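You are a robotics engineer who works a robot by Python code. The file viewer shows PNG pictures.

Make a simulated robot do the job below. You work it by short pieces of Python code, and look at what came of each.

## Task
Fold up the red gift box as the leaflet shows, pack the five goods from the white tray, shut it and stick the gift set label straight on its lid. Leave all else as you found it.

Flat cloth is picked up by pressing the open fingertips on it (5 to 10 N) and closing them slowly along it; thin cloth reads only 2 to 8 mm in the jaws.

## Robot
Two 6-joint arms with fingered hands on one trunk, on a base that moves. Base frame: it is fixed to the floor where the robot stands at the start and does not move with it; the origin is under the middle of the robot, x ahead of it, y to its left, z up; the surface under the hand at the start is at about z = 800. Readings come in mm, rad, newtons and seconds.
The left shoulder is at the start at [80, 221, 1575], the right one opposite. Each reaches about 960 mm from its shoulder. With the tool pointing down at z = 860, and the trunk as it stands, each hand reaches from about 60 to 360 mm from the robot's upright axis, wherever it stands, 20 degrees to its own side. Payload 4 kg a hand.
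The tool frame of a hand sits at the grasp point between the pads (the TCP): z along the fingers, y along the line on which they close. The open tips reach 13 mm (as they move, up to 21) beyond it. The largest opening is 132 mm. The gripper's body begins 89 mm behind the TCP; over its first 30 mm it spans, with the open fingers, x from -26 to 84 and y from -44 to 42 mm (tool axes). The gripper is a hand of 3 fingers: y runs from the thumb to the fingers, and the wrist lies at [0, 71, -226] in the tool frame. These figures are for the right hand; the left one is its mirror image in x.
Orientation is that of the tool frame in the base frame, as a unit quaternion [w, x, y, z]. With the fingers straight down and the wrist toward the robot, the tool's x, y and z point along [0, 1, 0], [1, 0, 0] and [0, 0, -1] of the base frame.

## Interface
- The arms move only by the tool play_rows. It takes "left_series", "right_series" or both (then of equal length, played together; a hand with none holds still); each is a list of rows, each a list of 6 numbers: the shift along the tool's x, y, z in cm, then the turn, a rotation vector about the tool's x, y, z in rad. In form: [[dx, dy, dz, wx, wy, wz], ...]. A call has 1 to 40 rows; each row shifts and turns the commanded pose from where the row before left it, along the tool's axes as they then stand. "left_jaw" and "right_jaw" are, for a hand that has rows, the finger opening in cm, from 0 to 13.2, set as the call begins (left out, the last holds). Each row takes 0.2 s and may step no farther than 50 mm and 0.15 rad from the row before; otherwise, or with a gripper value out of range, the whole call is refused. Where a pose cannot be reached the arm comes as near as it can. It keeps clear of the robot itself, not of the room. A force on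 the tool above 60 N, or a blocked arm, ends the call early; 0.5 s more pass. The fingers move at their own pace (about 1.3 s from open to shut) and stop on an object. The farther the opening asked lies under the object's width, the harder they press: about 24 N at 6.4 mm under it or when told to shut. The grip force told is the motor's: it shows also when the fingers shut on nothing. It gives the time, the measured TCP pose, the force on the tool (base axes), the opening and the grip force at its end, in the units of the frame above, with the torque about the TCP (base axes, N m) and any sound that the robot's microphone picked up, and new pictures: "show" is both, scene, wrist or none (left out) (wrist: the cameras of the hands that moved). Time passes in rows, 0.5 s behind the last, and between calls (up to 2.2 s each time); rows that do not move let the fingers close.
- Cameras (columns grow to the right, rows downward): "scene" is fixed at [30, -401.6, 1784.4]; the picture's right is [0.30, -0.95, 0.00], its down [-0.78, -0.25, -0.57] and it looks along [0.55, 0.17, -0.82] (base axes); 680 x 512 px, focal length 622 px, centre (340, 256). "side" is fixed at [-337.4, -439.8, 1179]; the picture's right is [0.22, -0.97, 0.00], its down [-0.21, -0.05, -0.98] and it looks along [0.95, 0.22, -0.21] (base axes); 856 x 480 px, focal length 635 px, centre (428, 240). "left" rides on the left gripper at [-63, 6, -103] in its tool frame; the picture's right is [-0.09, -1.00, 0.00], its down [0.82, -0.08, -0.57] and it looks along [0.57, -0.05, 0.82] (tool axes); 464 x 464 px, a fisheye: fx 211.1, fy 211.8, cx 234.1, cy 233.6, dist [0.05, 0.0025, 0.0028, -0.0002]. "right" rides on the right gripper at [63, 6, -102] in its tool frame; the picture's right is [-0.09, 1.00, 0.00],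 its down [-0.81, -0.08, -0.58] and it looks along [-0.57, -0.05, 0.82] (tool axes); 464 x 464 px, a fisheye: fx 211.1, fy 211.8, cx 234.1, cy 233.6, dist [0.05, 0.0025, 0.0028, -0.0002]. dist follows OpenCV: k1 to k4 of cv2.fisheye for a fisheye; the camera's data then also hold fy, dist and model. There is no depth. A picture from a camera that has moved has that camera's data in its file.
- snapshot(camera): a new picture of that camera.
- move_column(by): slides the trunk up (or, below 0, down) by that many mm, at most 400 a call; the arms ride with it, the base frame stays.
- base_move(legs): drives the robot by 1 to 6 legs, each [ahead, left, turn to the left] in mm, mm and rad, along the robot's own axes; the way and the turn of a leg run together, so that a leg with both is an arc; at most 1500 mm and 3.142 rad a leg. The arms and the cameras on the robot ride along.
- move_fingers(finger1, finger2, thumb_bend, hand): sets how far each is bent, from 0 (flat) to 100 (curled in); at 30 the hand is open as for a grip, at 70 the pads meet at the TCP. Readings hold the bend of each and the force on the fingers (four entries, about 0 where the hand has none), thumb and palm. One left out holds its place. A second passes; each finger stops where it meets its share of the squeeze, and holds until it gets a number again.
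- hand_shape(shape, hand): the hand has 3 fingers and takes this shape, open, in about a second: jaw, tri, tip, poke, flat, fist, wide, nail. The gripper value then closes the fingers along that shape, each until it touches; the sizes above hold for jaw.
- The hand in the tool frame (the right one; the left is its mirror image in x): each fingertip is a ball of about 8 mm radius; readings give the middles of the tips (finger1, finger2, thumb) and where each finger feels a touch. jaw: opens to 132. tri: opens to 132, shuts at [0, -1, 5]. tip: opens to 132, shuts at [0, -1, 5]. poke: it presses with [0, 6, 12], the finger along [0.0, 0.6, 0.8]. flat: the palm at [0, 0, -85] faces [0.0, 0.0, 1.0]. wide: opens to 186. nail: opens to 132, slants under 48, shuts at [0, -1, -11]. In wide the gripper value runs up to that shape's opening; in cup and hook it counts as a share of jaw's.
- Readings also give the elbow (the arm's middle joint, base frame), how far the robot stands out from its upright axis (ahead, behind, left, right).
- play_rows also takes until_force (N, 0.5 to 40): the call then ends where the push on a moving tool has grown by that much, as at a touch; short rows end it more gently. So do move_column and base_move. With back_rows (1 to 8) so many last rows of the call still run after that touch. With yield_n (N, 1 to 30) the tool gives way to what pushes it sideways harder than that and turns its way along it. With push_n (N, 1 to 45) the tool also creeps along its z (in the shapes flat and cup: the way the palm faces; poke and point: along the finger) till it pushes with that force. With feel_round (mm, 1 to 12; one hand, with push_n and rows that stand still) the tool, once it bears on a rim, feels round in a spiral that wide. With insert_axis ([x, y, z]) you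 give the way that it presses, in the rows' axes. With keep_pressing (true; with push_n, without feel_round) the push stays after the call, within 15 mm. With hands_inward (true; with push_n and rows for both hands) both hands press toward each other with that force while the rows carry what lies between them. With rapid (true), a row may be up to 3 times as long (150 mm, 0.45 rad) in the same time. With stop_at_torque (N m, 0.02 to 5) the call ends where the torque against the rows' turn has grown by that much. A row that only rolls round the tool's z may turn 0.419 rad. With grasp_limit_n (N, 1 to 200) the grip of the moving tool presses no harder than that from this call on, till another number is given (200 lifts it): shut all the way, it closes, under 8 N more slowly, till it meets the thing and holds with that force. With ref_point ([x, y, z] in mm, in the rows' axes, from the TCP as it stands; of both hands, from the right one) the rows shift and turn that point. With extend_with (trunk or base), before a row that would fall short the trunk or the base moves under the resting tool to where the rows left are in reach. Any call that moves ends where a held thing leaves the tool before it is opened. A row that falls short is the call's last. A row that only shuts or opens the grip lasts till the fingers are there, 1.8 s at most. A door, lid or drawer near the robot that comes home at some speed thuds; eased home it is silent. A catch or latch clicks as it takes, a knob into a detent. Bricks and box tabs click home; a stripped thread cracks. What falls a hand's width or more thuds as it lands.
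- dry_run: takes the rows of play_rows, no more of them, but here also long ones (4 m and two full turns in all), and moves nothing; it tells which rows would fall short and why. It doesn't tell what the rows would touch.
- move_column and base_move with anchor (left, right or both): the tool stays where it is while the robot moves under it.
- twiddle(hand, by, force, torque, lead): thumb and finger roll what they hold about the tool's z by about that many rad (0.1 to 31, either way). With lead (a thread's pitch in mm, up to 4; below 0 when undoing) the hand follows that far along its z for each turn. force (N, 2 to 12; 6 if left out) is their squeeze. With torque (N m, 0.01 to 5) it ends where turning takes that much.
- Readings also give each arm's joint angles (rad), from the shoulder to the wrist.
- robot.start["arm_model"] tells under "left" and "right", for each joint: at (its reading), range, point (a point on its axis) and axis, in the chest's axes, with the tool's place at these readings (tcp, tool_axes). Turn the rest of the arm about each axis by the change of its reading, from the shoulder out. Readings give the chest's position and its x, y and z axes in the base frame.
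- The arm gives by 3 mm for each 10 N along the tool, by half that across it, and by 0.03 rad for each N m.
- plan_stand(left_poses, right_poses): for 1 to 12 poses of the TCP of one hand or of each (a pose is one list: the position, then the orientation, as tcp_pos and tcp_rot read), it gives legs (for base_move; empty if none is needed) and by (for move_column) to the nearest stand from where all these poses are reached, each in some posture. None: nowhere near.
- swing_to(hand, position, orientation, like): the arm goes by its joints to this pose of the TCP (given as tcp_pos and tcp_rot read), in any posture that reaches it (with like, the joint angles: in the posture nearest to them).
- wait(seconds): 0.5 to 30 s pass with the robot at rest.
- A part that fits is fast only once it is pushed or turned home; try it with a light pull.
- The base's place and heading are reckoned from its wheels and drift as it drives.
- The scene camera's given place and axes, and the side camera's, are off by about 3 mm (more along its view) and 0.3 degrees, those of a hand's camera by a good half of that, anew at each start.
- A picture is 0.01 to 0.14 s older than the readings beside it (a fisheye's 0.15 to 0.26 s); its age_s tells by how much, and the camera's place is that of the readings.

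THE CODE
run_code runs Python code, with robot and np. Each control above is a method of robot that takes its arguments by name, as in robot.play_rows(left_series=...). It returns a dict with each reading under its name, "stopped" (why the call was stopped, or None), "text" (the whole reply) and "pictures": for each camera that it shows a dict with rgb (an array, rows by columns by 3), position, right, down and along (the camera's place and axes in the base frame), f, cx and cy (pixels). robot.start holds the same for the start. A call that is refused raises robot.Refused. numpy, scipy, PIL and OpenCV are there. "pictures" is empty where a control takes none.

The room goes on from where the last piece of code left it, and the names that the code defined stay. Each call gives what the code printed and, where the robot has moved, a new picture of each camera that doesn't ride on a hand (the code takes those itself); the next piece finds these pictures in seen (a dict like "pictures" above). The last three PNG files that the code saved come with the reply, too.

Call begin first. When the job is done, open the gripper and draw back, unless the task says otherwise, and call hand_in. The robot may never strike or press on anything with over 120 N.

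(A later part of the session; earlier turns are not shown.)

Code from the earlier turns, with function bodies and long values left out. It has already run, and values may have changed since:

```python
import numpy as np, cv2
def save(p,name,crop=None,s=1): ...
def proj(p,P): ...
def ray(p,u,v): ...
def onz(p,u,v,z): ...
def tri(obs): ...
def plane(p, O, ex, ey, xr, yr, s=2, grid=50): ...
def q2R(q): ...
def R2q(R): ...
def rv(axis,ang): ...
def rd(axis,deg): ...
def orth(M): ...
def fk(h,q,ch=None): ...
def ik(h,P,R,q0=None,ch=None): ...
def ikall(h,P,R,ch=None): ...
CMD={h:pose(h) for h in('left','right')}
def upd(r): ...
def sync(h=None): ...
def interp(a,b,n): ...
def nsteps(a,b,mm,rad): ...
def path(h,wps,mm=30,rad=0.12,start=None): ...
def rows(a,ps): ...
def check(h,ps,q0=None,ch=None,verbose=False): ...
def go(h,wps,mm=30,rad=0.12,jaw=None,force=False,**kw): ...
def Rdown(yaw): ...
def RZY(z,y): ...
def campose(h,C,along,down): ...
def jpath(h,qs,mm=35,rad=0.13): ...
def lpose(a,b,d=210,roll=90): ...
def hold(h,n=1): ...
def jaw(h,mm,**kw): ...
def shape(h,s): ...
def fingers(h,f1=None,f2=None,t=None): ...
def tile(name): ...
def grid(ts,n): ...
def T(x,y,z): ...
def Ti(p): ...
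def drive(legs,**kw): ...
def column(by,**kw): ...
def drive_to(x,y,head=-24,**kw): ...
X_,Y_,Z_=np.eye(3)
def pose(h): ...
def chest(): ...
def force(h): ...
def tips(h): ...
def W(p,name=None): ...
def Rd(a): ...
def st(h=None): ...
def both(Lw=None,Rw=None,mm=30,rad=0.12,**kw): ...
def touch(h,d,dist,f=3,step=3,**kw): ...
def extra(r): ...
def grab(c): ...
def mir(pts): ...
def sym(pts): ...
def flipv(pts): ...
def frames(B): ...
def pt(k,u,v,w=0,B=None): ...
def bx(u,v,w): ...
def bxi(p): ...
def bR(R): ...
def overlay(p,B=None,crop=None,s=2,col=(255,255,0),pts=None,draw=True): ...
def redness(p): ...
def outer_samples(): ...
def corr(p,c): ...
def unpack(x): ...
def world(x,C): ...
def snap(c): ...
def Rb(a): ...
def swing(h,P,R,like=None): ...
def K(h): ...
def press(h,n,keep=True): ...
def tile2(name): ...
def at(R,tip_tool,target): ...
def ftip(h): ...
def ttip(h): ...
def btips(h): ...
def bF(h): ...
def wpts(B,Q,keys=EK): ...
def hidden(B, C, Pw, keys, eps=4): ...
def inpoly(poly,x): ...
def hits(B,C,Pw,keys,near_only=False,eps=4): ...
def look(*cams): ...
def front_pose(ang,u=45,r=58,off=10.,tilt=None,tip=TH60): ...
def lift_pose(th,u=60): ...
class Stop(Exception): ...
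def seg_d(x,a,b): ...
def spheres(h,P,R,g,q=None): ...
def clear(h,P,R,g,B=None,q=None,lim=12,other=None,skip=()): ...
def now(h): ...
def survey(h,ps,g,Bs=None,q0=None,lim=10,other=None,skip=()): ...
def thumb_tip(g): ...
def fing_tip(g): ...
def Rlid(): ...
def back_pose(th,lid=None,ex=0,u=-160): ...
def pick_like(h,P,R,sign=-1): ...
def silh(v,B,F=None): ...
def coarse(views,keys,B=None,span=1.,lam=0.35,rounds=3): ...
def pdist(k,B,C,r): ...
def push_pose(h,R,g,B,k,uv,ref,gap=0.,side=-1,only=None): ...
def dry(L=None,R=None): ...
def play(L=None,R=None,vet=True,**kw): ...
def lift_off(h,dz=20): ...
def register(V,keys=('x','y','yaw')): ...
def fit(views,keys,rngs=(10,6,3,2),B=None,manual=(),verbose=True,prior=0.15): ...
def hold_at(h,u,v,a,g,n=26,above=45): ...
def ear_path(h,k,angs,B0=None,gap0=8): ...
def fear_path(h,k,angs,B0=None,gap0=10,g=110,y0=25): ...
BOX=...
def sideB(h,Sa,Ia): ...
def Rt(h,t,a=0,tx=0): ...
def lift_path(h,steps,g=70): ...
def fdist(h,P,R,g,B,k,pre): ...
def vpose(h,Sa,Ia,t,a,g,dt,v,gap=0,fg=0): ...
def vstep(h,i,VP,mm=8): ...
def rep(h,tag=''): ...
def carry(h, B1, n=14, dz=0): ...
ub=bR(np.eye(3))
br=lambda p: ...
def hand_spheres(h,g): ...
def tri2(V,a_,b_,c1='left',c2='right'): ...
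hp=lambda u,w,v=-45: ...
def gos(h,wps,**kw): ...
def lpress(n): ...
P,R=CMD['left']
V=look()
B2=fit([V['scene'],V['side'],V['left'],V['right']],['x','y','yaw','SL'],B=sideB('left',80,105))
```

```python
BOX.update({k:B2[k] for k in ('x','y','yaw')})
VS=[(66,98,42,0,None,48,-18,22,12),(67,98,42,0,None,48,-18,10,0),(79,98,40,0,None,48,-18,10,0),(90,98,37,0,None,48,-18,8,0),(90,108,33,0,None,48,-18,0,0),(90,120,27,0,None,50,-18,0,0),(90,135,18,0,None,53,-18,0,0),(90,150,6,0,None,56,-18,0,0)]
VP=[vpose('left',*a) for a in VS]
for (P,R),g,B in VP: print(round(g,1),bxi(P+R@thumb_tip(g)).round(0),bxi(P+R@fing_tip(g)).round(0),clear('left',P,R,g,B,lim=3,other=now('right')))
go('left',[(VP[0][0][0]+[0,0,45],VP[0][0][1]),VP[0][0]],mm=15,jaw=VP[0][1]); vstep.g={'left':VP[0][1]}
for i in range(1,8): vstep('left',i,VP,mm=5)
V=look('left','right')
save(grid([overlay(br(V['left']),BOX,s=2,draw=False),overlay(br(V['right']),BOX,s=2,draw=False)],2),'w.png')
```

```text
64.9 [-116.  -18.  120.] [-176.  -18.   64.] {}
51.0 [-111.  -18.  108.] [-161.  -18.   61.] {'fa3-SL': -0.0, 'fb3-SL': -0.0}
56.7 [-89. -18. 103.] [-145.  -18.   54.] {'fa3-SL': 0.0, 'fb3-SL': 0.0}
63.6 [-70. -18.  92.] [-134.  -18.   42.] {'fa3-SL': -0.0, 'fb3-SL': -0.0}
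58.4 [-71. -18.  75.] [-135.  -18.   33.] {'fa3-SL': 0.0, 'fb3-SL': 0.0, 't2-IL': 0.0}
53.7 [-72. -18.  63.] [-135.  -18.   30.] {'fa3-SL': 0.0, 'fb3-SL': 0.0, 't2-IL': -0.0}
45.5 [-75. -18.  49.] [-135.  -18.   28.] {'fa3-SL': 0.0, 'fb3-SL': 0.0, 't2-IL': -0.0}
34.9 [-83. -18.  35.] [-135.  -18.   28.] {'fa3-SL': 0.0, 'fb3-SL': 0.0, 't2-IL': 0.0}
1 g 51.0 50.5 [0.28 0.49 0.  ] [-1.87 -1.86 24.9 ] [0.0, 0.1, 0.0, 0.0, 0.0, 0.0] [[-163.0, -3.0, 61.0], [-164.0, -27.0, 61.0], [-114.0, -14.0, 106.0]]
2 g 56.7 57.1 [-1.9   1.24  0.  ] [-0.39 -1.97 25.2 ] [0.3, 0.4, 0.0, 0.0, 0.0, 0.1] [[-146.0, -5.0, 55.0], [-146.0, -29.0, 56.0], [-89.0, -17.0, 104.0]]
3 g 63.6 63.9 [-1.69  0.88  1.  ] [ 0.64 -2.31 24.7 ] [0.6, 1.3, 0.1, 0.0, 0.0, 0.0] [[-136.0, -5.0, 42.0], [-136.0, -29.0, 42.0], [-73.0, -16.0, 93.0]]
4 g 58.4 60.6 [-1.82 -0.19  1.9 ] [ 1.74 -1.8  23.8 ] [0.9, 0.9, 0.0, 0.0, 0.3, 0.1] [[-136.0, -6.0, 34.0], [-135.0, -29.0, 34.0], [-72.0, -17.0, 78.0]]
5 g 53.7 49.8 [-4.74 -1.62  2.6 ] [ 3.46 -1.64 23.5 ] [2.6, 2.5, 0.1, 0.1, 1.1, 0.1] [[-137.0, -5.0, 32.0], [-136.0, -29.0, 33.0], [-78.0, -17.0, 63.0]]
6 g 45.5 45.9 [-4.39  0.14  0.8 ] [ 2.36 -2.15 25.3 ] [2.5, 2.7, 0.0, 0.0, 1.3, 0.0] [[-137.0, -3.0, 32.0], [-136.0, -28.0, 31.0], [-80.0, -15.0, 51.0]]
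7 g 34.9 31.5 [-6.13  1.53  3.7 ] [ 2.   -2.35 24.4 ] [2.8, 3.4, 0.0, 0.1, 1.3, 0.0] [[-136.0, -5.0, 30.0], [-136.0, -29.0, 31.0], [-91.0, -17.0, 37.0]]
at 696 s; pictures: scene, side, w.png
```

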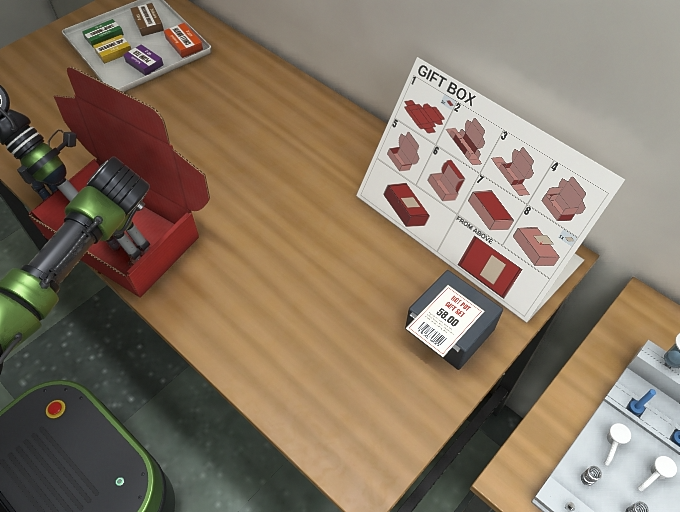

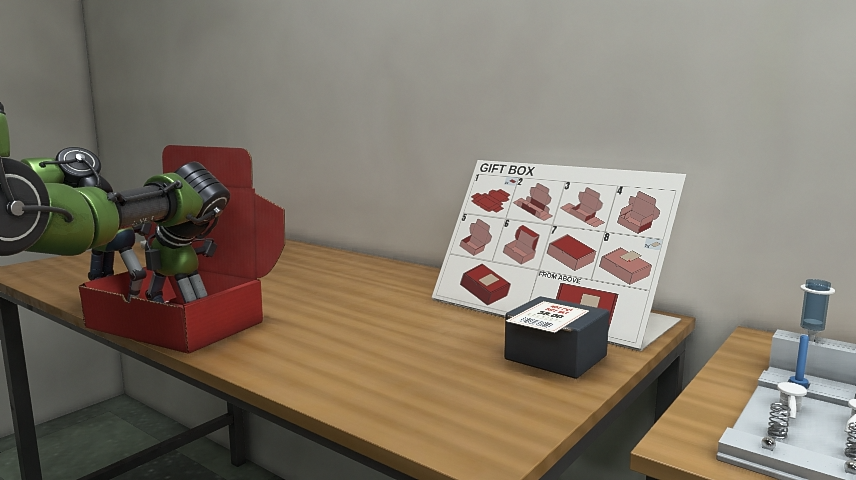

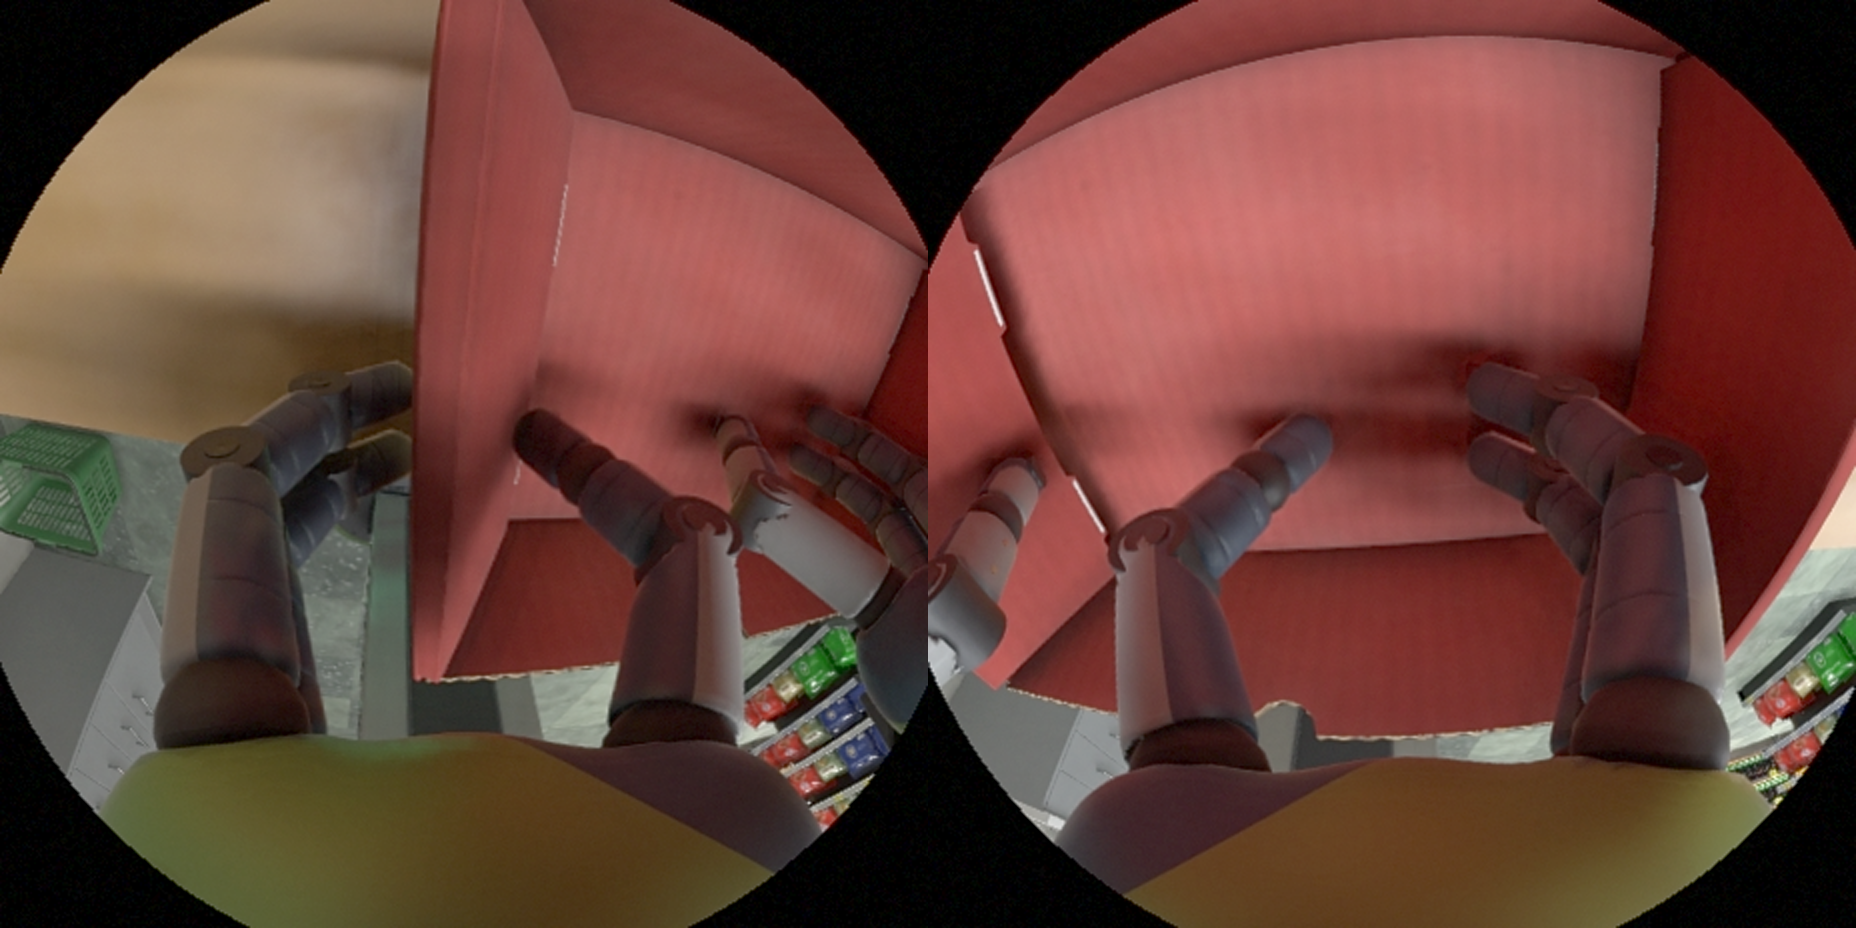

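```python
h='left'
go(h,[(bx(-114,-18,27),Rt(h,2))],mm=4,jaw=26); rep(h,'low')
go(h,[(bx(-120,-18,25),Rt(h,2))],mm=2,jaw=17); rep(h,'17')
go(h,[(bx(-124,-18,24),Rt(h,2))],mm=2,jaw=11); rep(h,'11')
V=look('left','right')
a=plane(br(V['right']),bx(0,0,3),ub[:,0],ub[:,1],(-140,-60),(-95,95),s=5,grid=20)
save(grid([overlay(br(V['left']),BOX,s=2,draw=False),overlay(br(V['right']),BOX,s=2,draw=False)],2),'w.png'); save(a,'a.png')
```

```text
low gap 25.8 F [-6.97 -0.67  6.6 ] Fo [ 3.09 -2.57 25.4 ] [3.5, 3.5, 0.0, 0.0, 1.0, 0.1] [[-135.0, -4.0, 23.0], [-135.0, -28.0, 22.0], [-99.0, -17.0, 27.0]] []
17 gap 18.5 F [-3.67  1.27  1.9 ] Fo [ 2.77 -1.41 24.5 ] [2.6, 2.8, 0.1, 0.0, 1.2, 0.0] [[-136.0, -6.0, 23.0], [-136.0, -30.0, 22.0], [-109.0, -18.0, 25.0]] []
11 gap 14.7 F [ 1.42 -0.65  3.8 ] Fo [ 2.45 -2.13 23.8 ] [6.4, 6.5, 0.0, 0.1, 14.1, 0.1] [[-135.0, -5.0, 23.0], [-135.0, -28.0, 22.0], [-115.0, -15.0, 27.0]] []
at 701 s; pictures: scene, side, w.png, a.png
```

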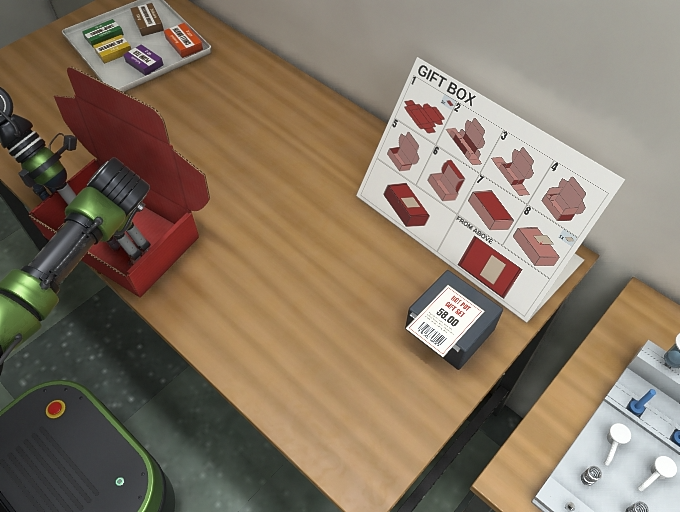

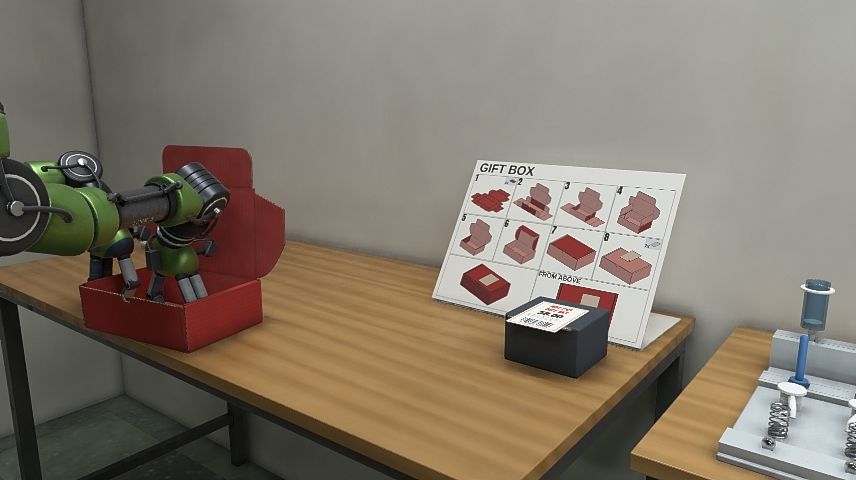

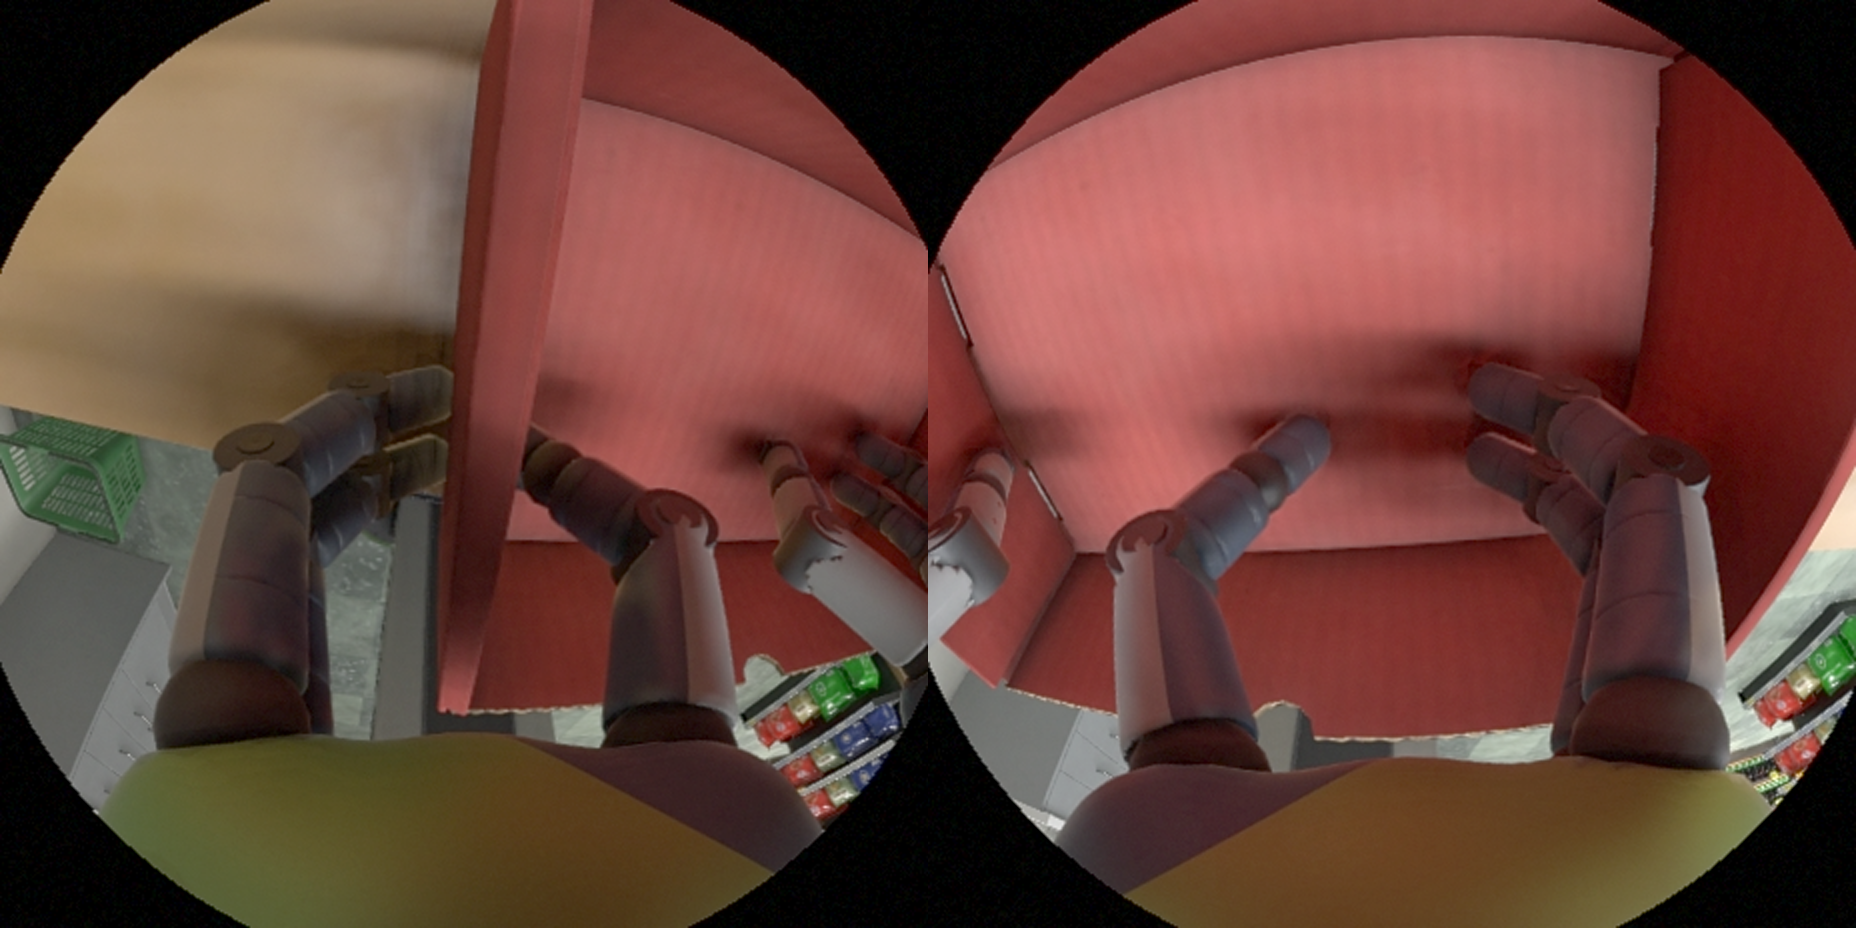

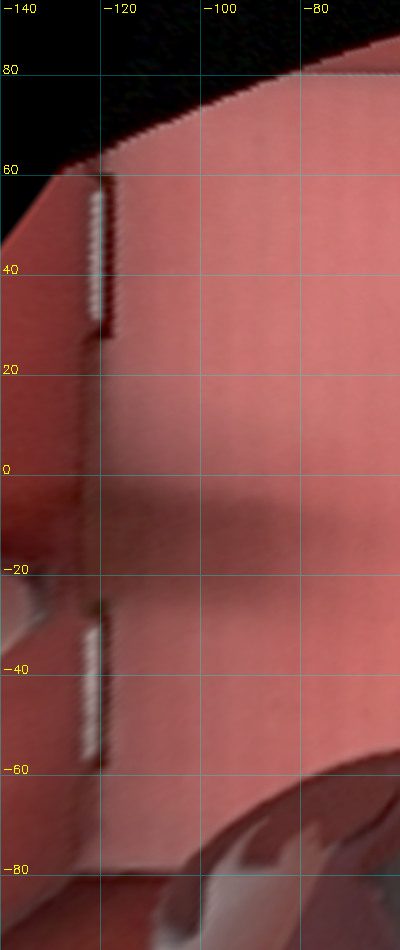

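```python
h='left'
gos(h,[(bx(-121,-18,26),Rt(h,1))],mm=4,jaw=28); rep(h,'28')
gos(h,[(bx(-117,-18,40),Rt(h,0))],mm=4,jaw=50)
gos(h,[(bx(-112,-18,65),Rt(h,0))],mm=6,jaw=85)
gos(h,[(bx(-130,-15,120),Rt(h,0))],mm=12,jaw=110)
play(L=hold('left',2)); sync('left')
RL=Rt('left',-12)
go('left',[at(RL,thumb_tip(110),bx(-131,-6,112)),at(RL,thumb_tip(110),bx(-131,-6,98))],mm=15)
play(L=hold('left',2)); rep('left','above')
touch('left',-Z_,14,2.5,step=2); rep('left','touch')
P,R=CMD['left']
go('left',[(P+ub@[6,0,-1.0],R)],mm=1.5); rep('left','in')
lift_off('right',25)
gos('right',[(bx(30,-45,95),Rt('right',10)),(bx(5,-48,105),Rt('right',35))],mm=20,jaw=70)
play(R=hold('right',2)); sync('right')
fingers('right',59,59,8); fingers('right',t=5)
rep('left','now')
V=look('left','right')
save(grid([overlay(br(V['left']),BOX,s=2,draw=False),overlay(br(V['right']),BOX,s=2,draw=False)],2),'w.png')
```

```text
28 gap 25.7 F [ 1.29 -0.16  0.2 ] Fo [ 0.15 -2.03 24.6 ] [0.0, 0.1, 0.1, 0.0, 0.9, 0.0] [[-138.0, -5.0, 22.0], [-139.0, -28.0, 23.0], [-105.0, -16.0, 26.0]] []
above gap 109.6 F [ 0.09  0.44 -0.5 ] Fo [ 1.99 -1.94 25.7 ] [0.0, 0.1, 0.1, 0.1, 0.1, 0.0] [[-256.0, 7.0, 125.0], [-256.0, -18.0, 124.0], [-132.0, -6.0, 98.0]] []
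  >> stopped in row 7 (left hand): the force on the tool changed by as much as was asked; the commanded pose now lies on the row's line, as far along as the tool got []
touch gap 110.4 F [-1.14 -0.    1.4 ] Fo [ 3.7  -1.37 25.3 ] [0.1, 0.0, 0.0, 0.0, 1.5, 0.0] [[-256.0, 9.0, 117.0], [-256.0, -17.0, 116.0], [-132.0, -4.0, 92.0]] []
in gap 110.6 F [0.67 0.19 1.  ] Fo [ 2.49 -2.63 24.4 ] [0.1, 0.0, 0.0, 0.1, 0.3, 0.0] [[-250.0, 9.0, 115.0], [-250.0, -17.0, 114.0], [-126.0, -4.0, 89.0]] []
now gap 109.2 F [ 0.04  0.22 -0.7 ] Fo [1.43 0.08 0.4 ] [0.0, 0.0, 0.0, 0.0, 0.2, 0.1] [[-251.0, 10.0, 113.0], [-251.0, -15.0, 112.0], [-127.0, -3.0, 87.0]] []
at 720 s; pictures: scene, side, w.png
```

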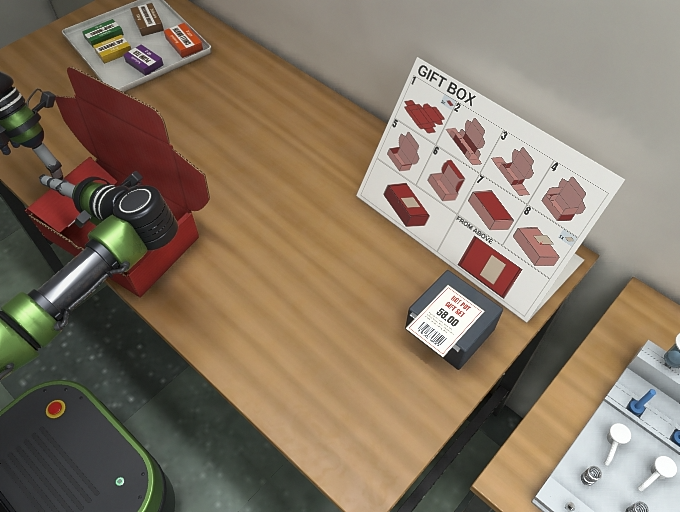

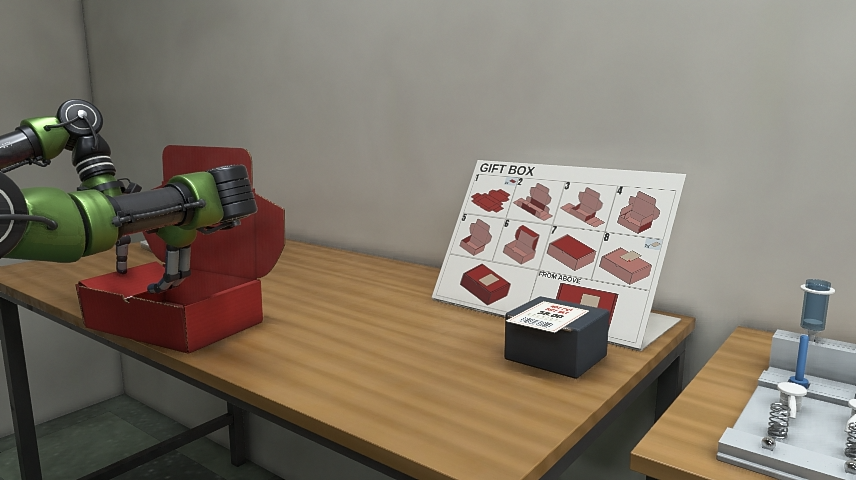

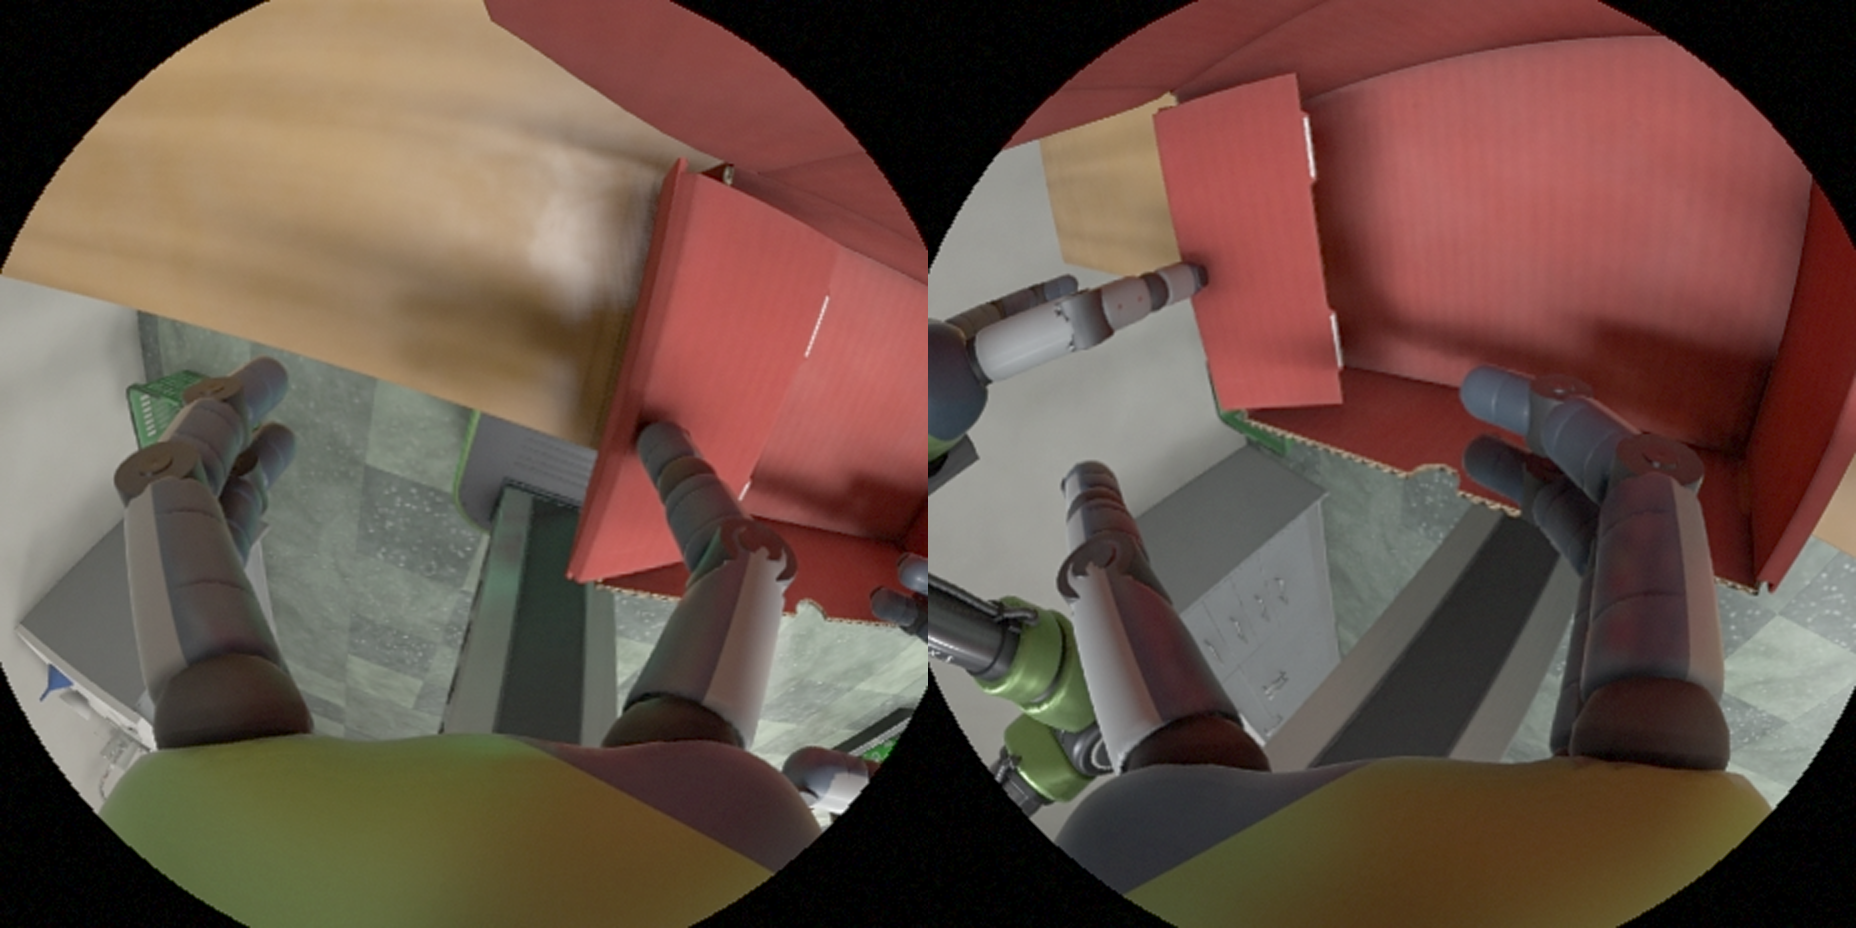

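```python
print(tri2(V,(682,159),(1155,115)),tri2(V,(690,172),(1160,113)),tri2(V,(827,298),(1305,118)),tri2(V,(806,356),(1312,177)))
B2=fit([V['left'],V['right']],['x','y','yaw','SL'],B=sideB('left',80,125))
save(grid([overlay(br(V['left']),B2,s=2),overlay(br(V['right']),B2,s=2)],2),'w.png')
```

```text
(array([-140.3,   81.3,   77.6]), [[-0.9, 2.0], [-0.3, -1.2]]) (array([-136.8,   79.7,   76.5]), [[0.0, -0.1], [0.0, 0.1]]) (array([-65.9,  55.6,  51.4]), [[0.0, -0.0], [-0.0, 0.1]]) (array([-65.9,  31. ,  51.6]), [[-0.3, 0.5], [0.0, -0.6]])
fit {'x': (-448.3, 0.3), 'y': (451.3, 0.5), 'yaw': (9.5, 0.2), 'SL': (76.8, 0.4)} n [26, 80]
at 720 s; pictures: w.png
```

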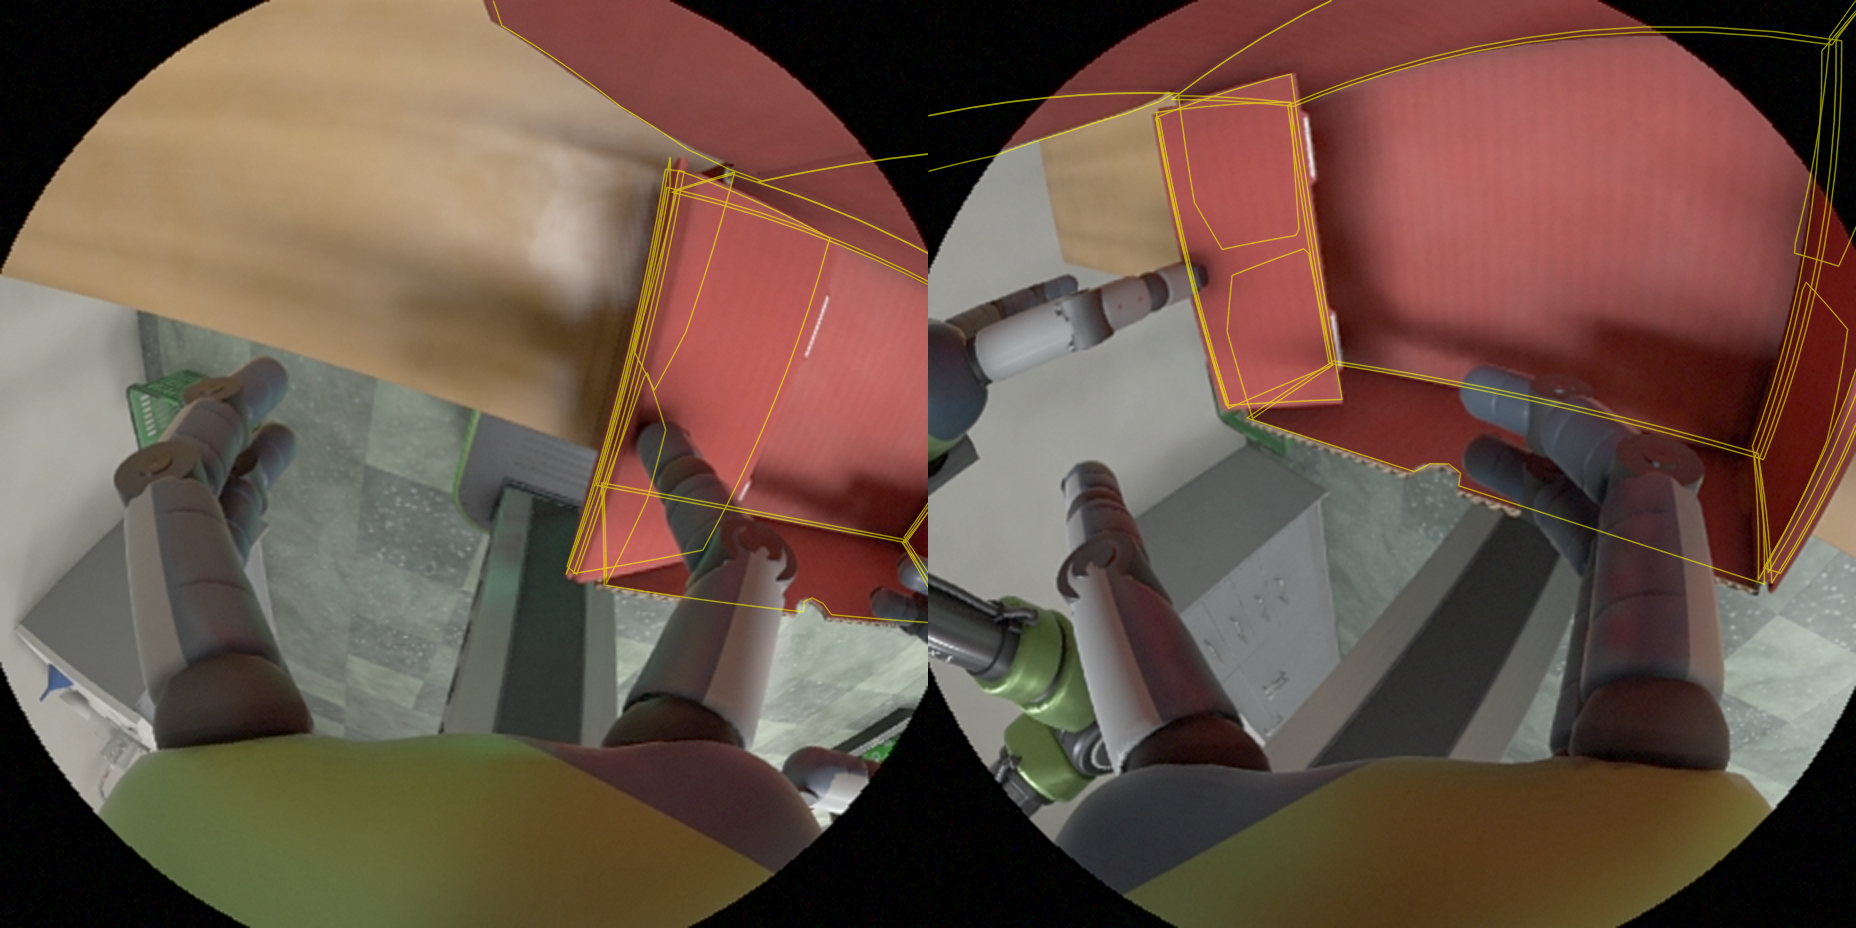

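```python
play(L=hold('left',1)); sync('left')
go('left',[at(RL,thumb_tip(110),bx(-127,-4,98)),at(RL,thumb_tip(110),bx(-140,-4,97))],mm=6)
play(L=hold('left',2))
touch('left',-Z_,14,3,step=2); rep('left','touch')
P,R=CMD['left']
go('left',[(P+ub@[2,0,-2],R)],mm=1.5); rep('left','d')
go('left',[(P+ub@[9,0,-2],R)],mm=2); rep('left','in1')
go('left',[(P+ub@[17,0,-2.5],R)],mm=2); rep('left','in2')
V=look('left','right')
save(grid([overlay(br(V['left']),BOX,s=2,draw=False),overlay(br(V['right']),BOX,s=2,draw=False)],2),'w.png')
```

```text
>> stopped in row 7 (left hand): the force on the tool changed by as much as was asked; the commanded pose now lies on the row's line, as far along as the tool got []
touch gap 112.0 F [-0.84 -0.34  2.5 ] Fo [-0.48 -0.13 -0.8 ] [0.0, 0.0, 0.0, 0.0, 3.3, 0.0] [[-265.0, 8.0, 117.0], [-265.0, -17.0, 116.0], [-140.0, -4.0, 90.0]] []
d gap 109.6 F [-0.72 -2.27  7.4 ] Fo [-0.52  0.38  0.2 ] [0.1, 0.0, 0.0, 0.0, 9.2, 0.0] [[-264.0, 9.0, 114.0], [-264.0, -17.0, 113.0], [-141.0, -5.0, 89.0]] []
in1 gap 111.9 F [-1.05  0.44  6.1 ] Fo [ 0.   0.  -0.2] [0.0, 0.0, 0.0, 0.1, 10.1, 0.1] [[-255.0, 9.0, 115.0], [-255.0, -17.0, 114.0], [-129.0, -4.0, 91.0]] []
in2 gap 108.7 F [-2.43 -0.98  7.1 ] Fo [0.73 0.72 0.7 ] [0.0, 0.1, 0.0, 0.0, 12.5, 0.0] [[-250.0, 9.0, 115.0], [-249.0, -16.0, 114.0], [-128.0, -3.0, 90.0]] []
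at 729 s; pictures: scene, side, w.png
```

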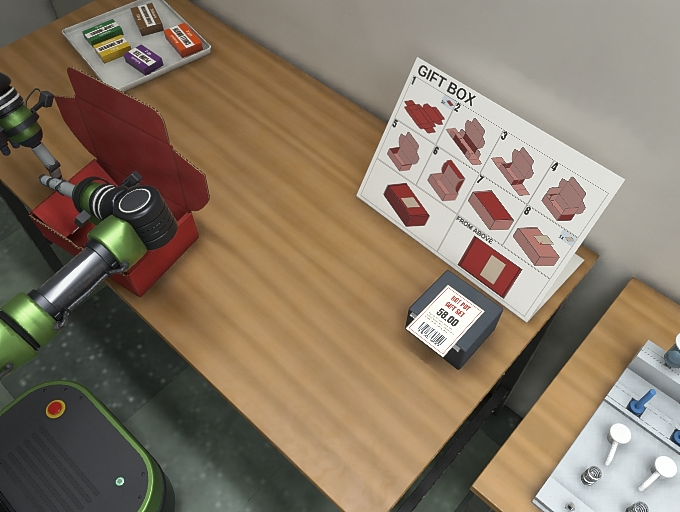

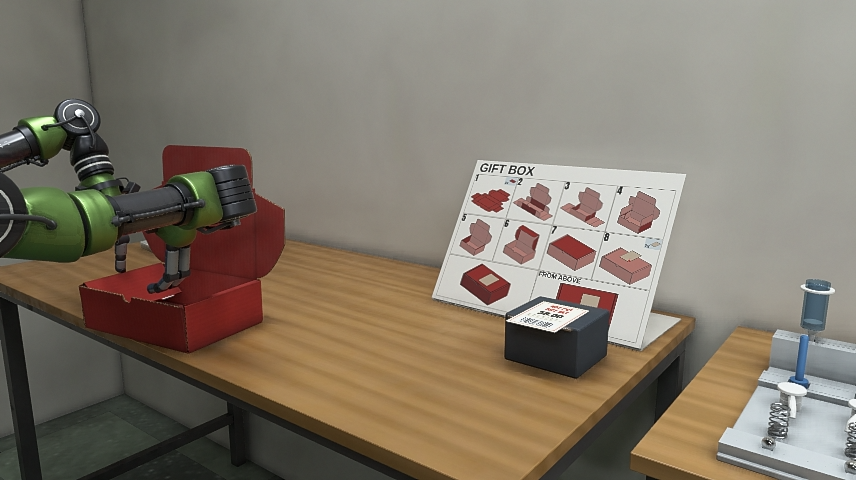

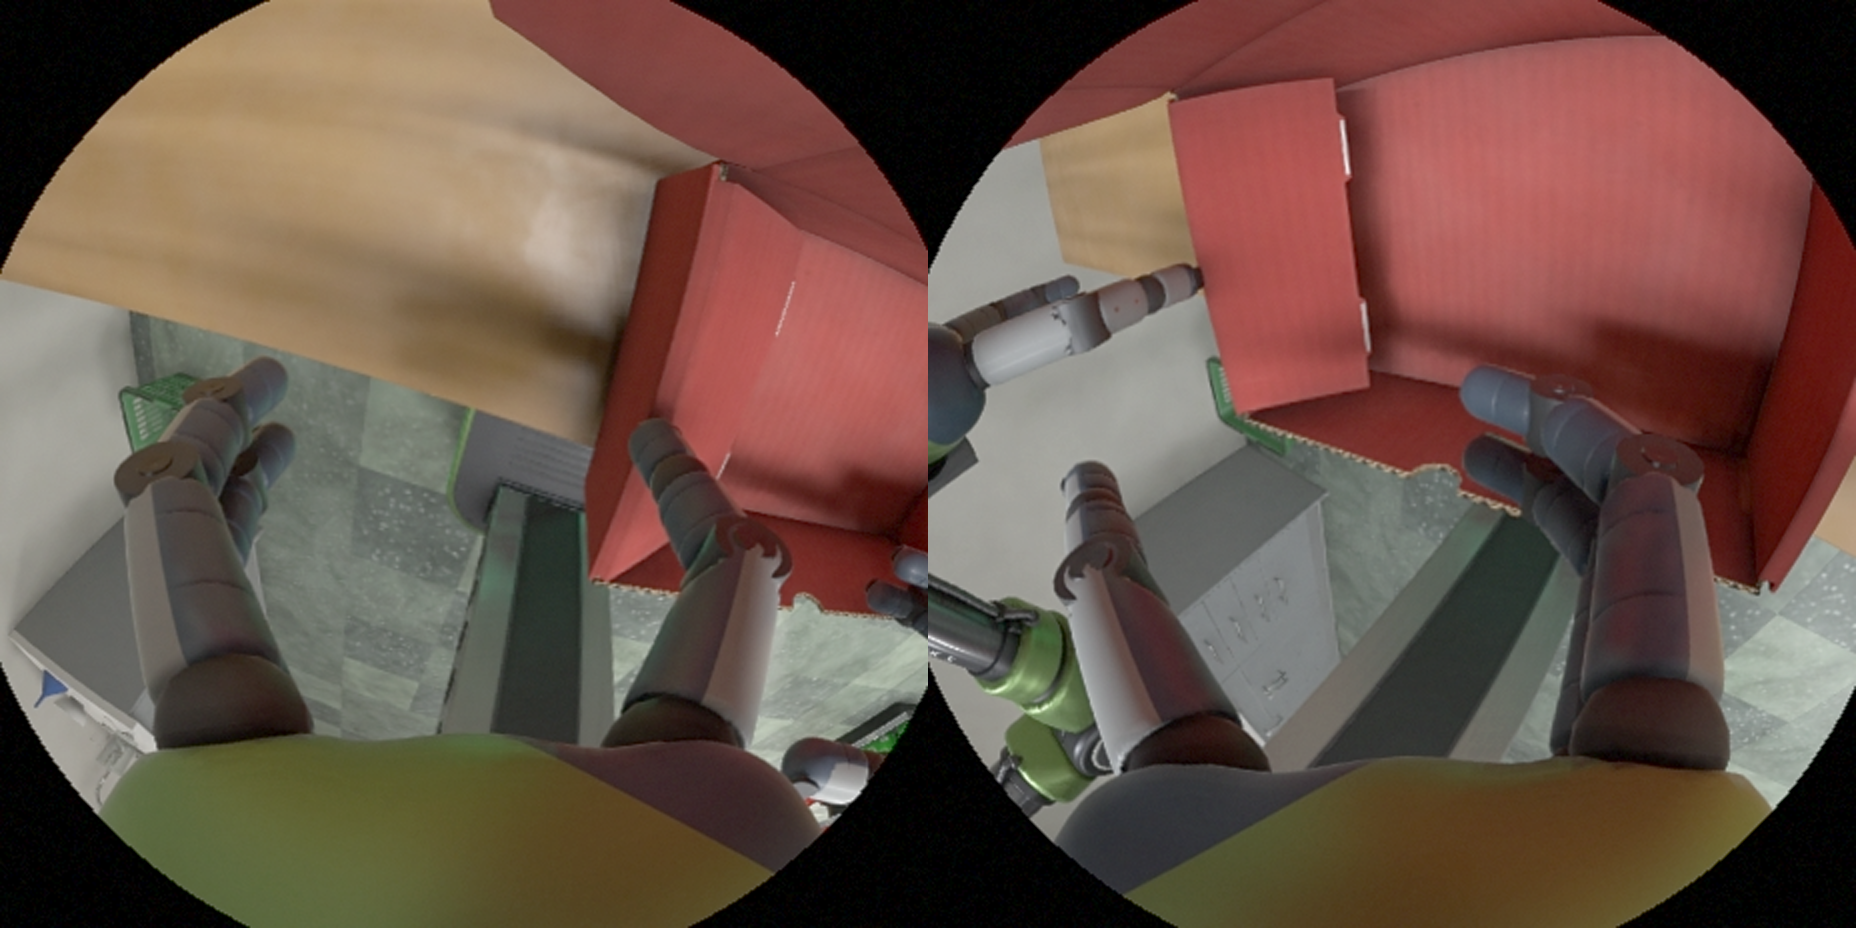

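```python
print(tri2(V,(794,283),(1341,121)),tri2(V,(776,335),(1347,175)))
RR=Rt('right',35)
gos('right',[hp(-25,60),hp(-45,20)],mm=15); play(R=hold('right',1))
gos('right',[hp(-45,13.5),hp(-81,13)],mm=6); rep('right','under')
gos('right',[hp(-81,9)],mm=2); rep('right','floor')
P,R=CMD['left']; go('left',[(P+[0,0,1.2],R)],mm=2); rep('left','ease')
P,R=CMD['left']; go('left',[(P+ub@[5,0,0],R)],mm=1.5); rep('left','slide')
V=look('left','right')
save(grid([overlay(br(V['left']),BOX,crop=(270,60,464,320),s=4,draw=False),overlay(br(V['right']),BOX,crop=(60,60,254,320),s=4,draw=False)],2),'w.png')
```

```text
(array([-66.1,  54.5,  30.2]), [[0.3, -0.6], [0.0, 0.7]]) (array([-66.4,  30. ,  29.9]), [[0.2, -0.3], [-0.0, 0.3]])
under gap 112.6 F [-0.12  0.8   0.4 ] Fo [-0.03 -0.63  6.  ] [0.2, 0.0, 0.0, 0.1, 0.1, 0.0] [[-81.0, -33.0, 17.0], [-81.0, -58.0, 16.0], [-176.0, -46.0, 101.0]] []
floor gap 112.2 F [ 1.39 -0.14  2.8 ] Fo [-0.62 -0.38  7.  ] [0.9, 1.6, 0.0, 0.0, 0.0, 0.1] [[-81.0, -32.0, 12.0], [-81.0, -56.0, 11.0], [-176.0, -45.0, 96.0]] []
ease gap 110.1 F [-0.56  0.16  3.5 ] Fo [ 1.8  -0.13  5.2 ] [0.0, 0.1, 0.0, 0.0, 4.6, 0.0] [[-247.0, 9.0, 114.0], [-247.0, -17.0, 113.0], [-122.0, -4.0, 90.0]] []
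slide gap 110.1 F [-4.79  0.44  5.9 ] Fo [ 1.51 -0.21  4.4 ] [0.0, 0.1, 0.0, 0.1, 7.2, 0.0] [[-244.0, 9.0, 114.0], [-243.0, -16.0, 113.0], [-122.0, -4.0, 88.0]] []
at 736 s; pictures: scene, side, w.png
```

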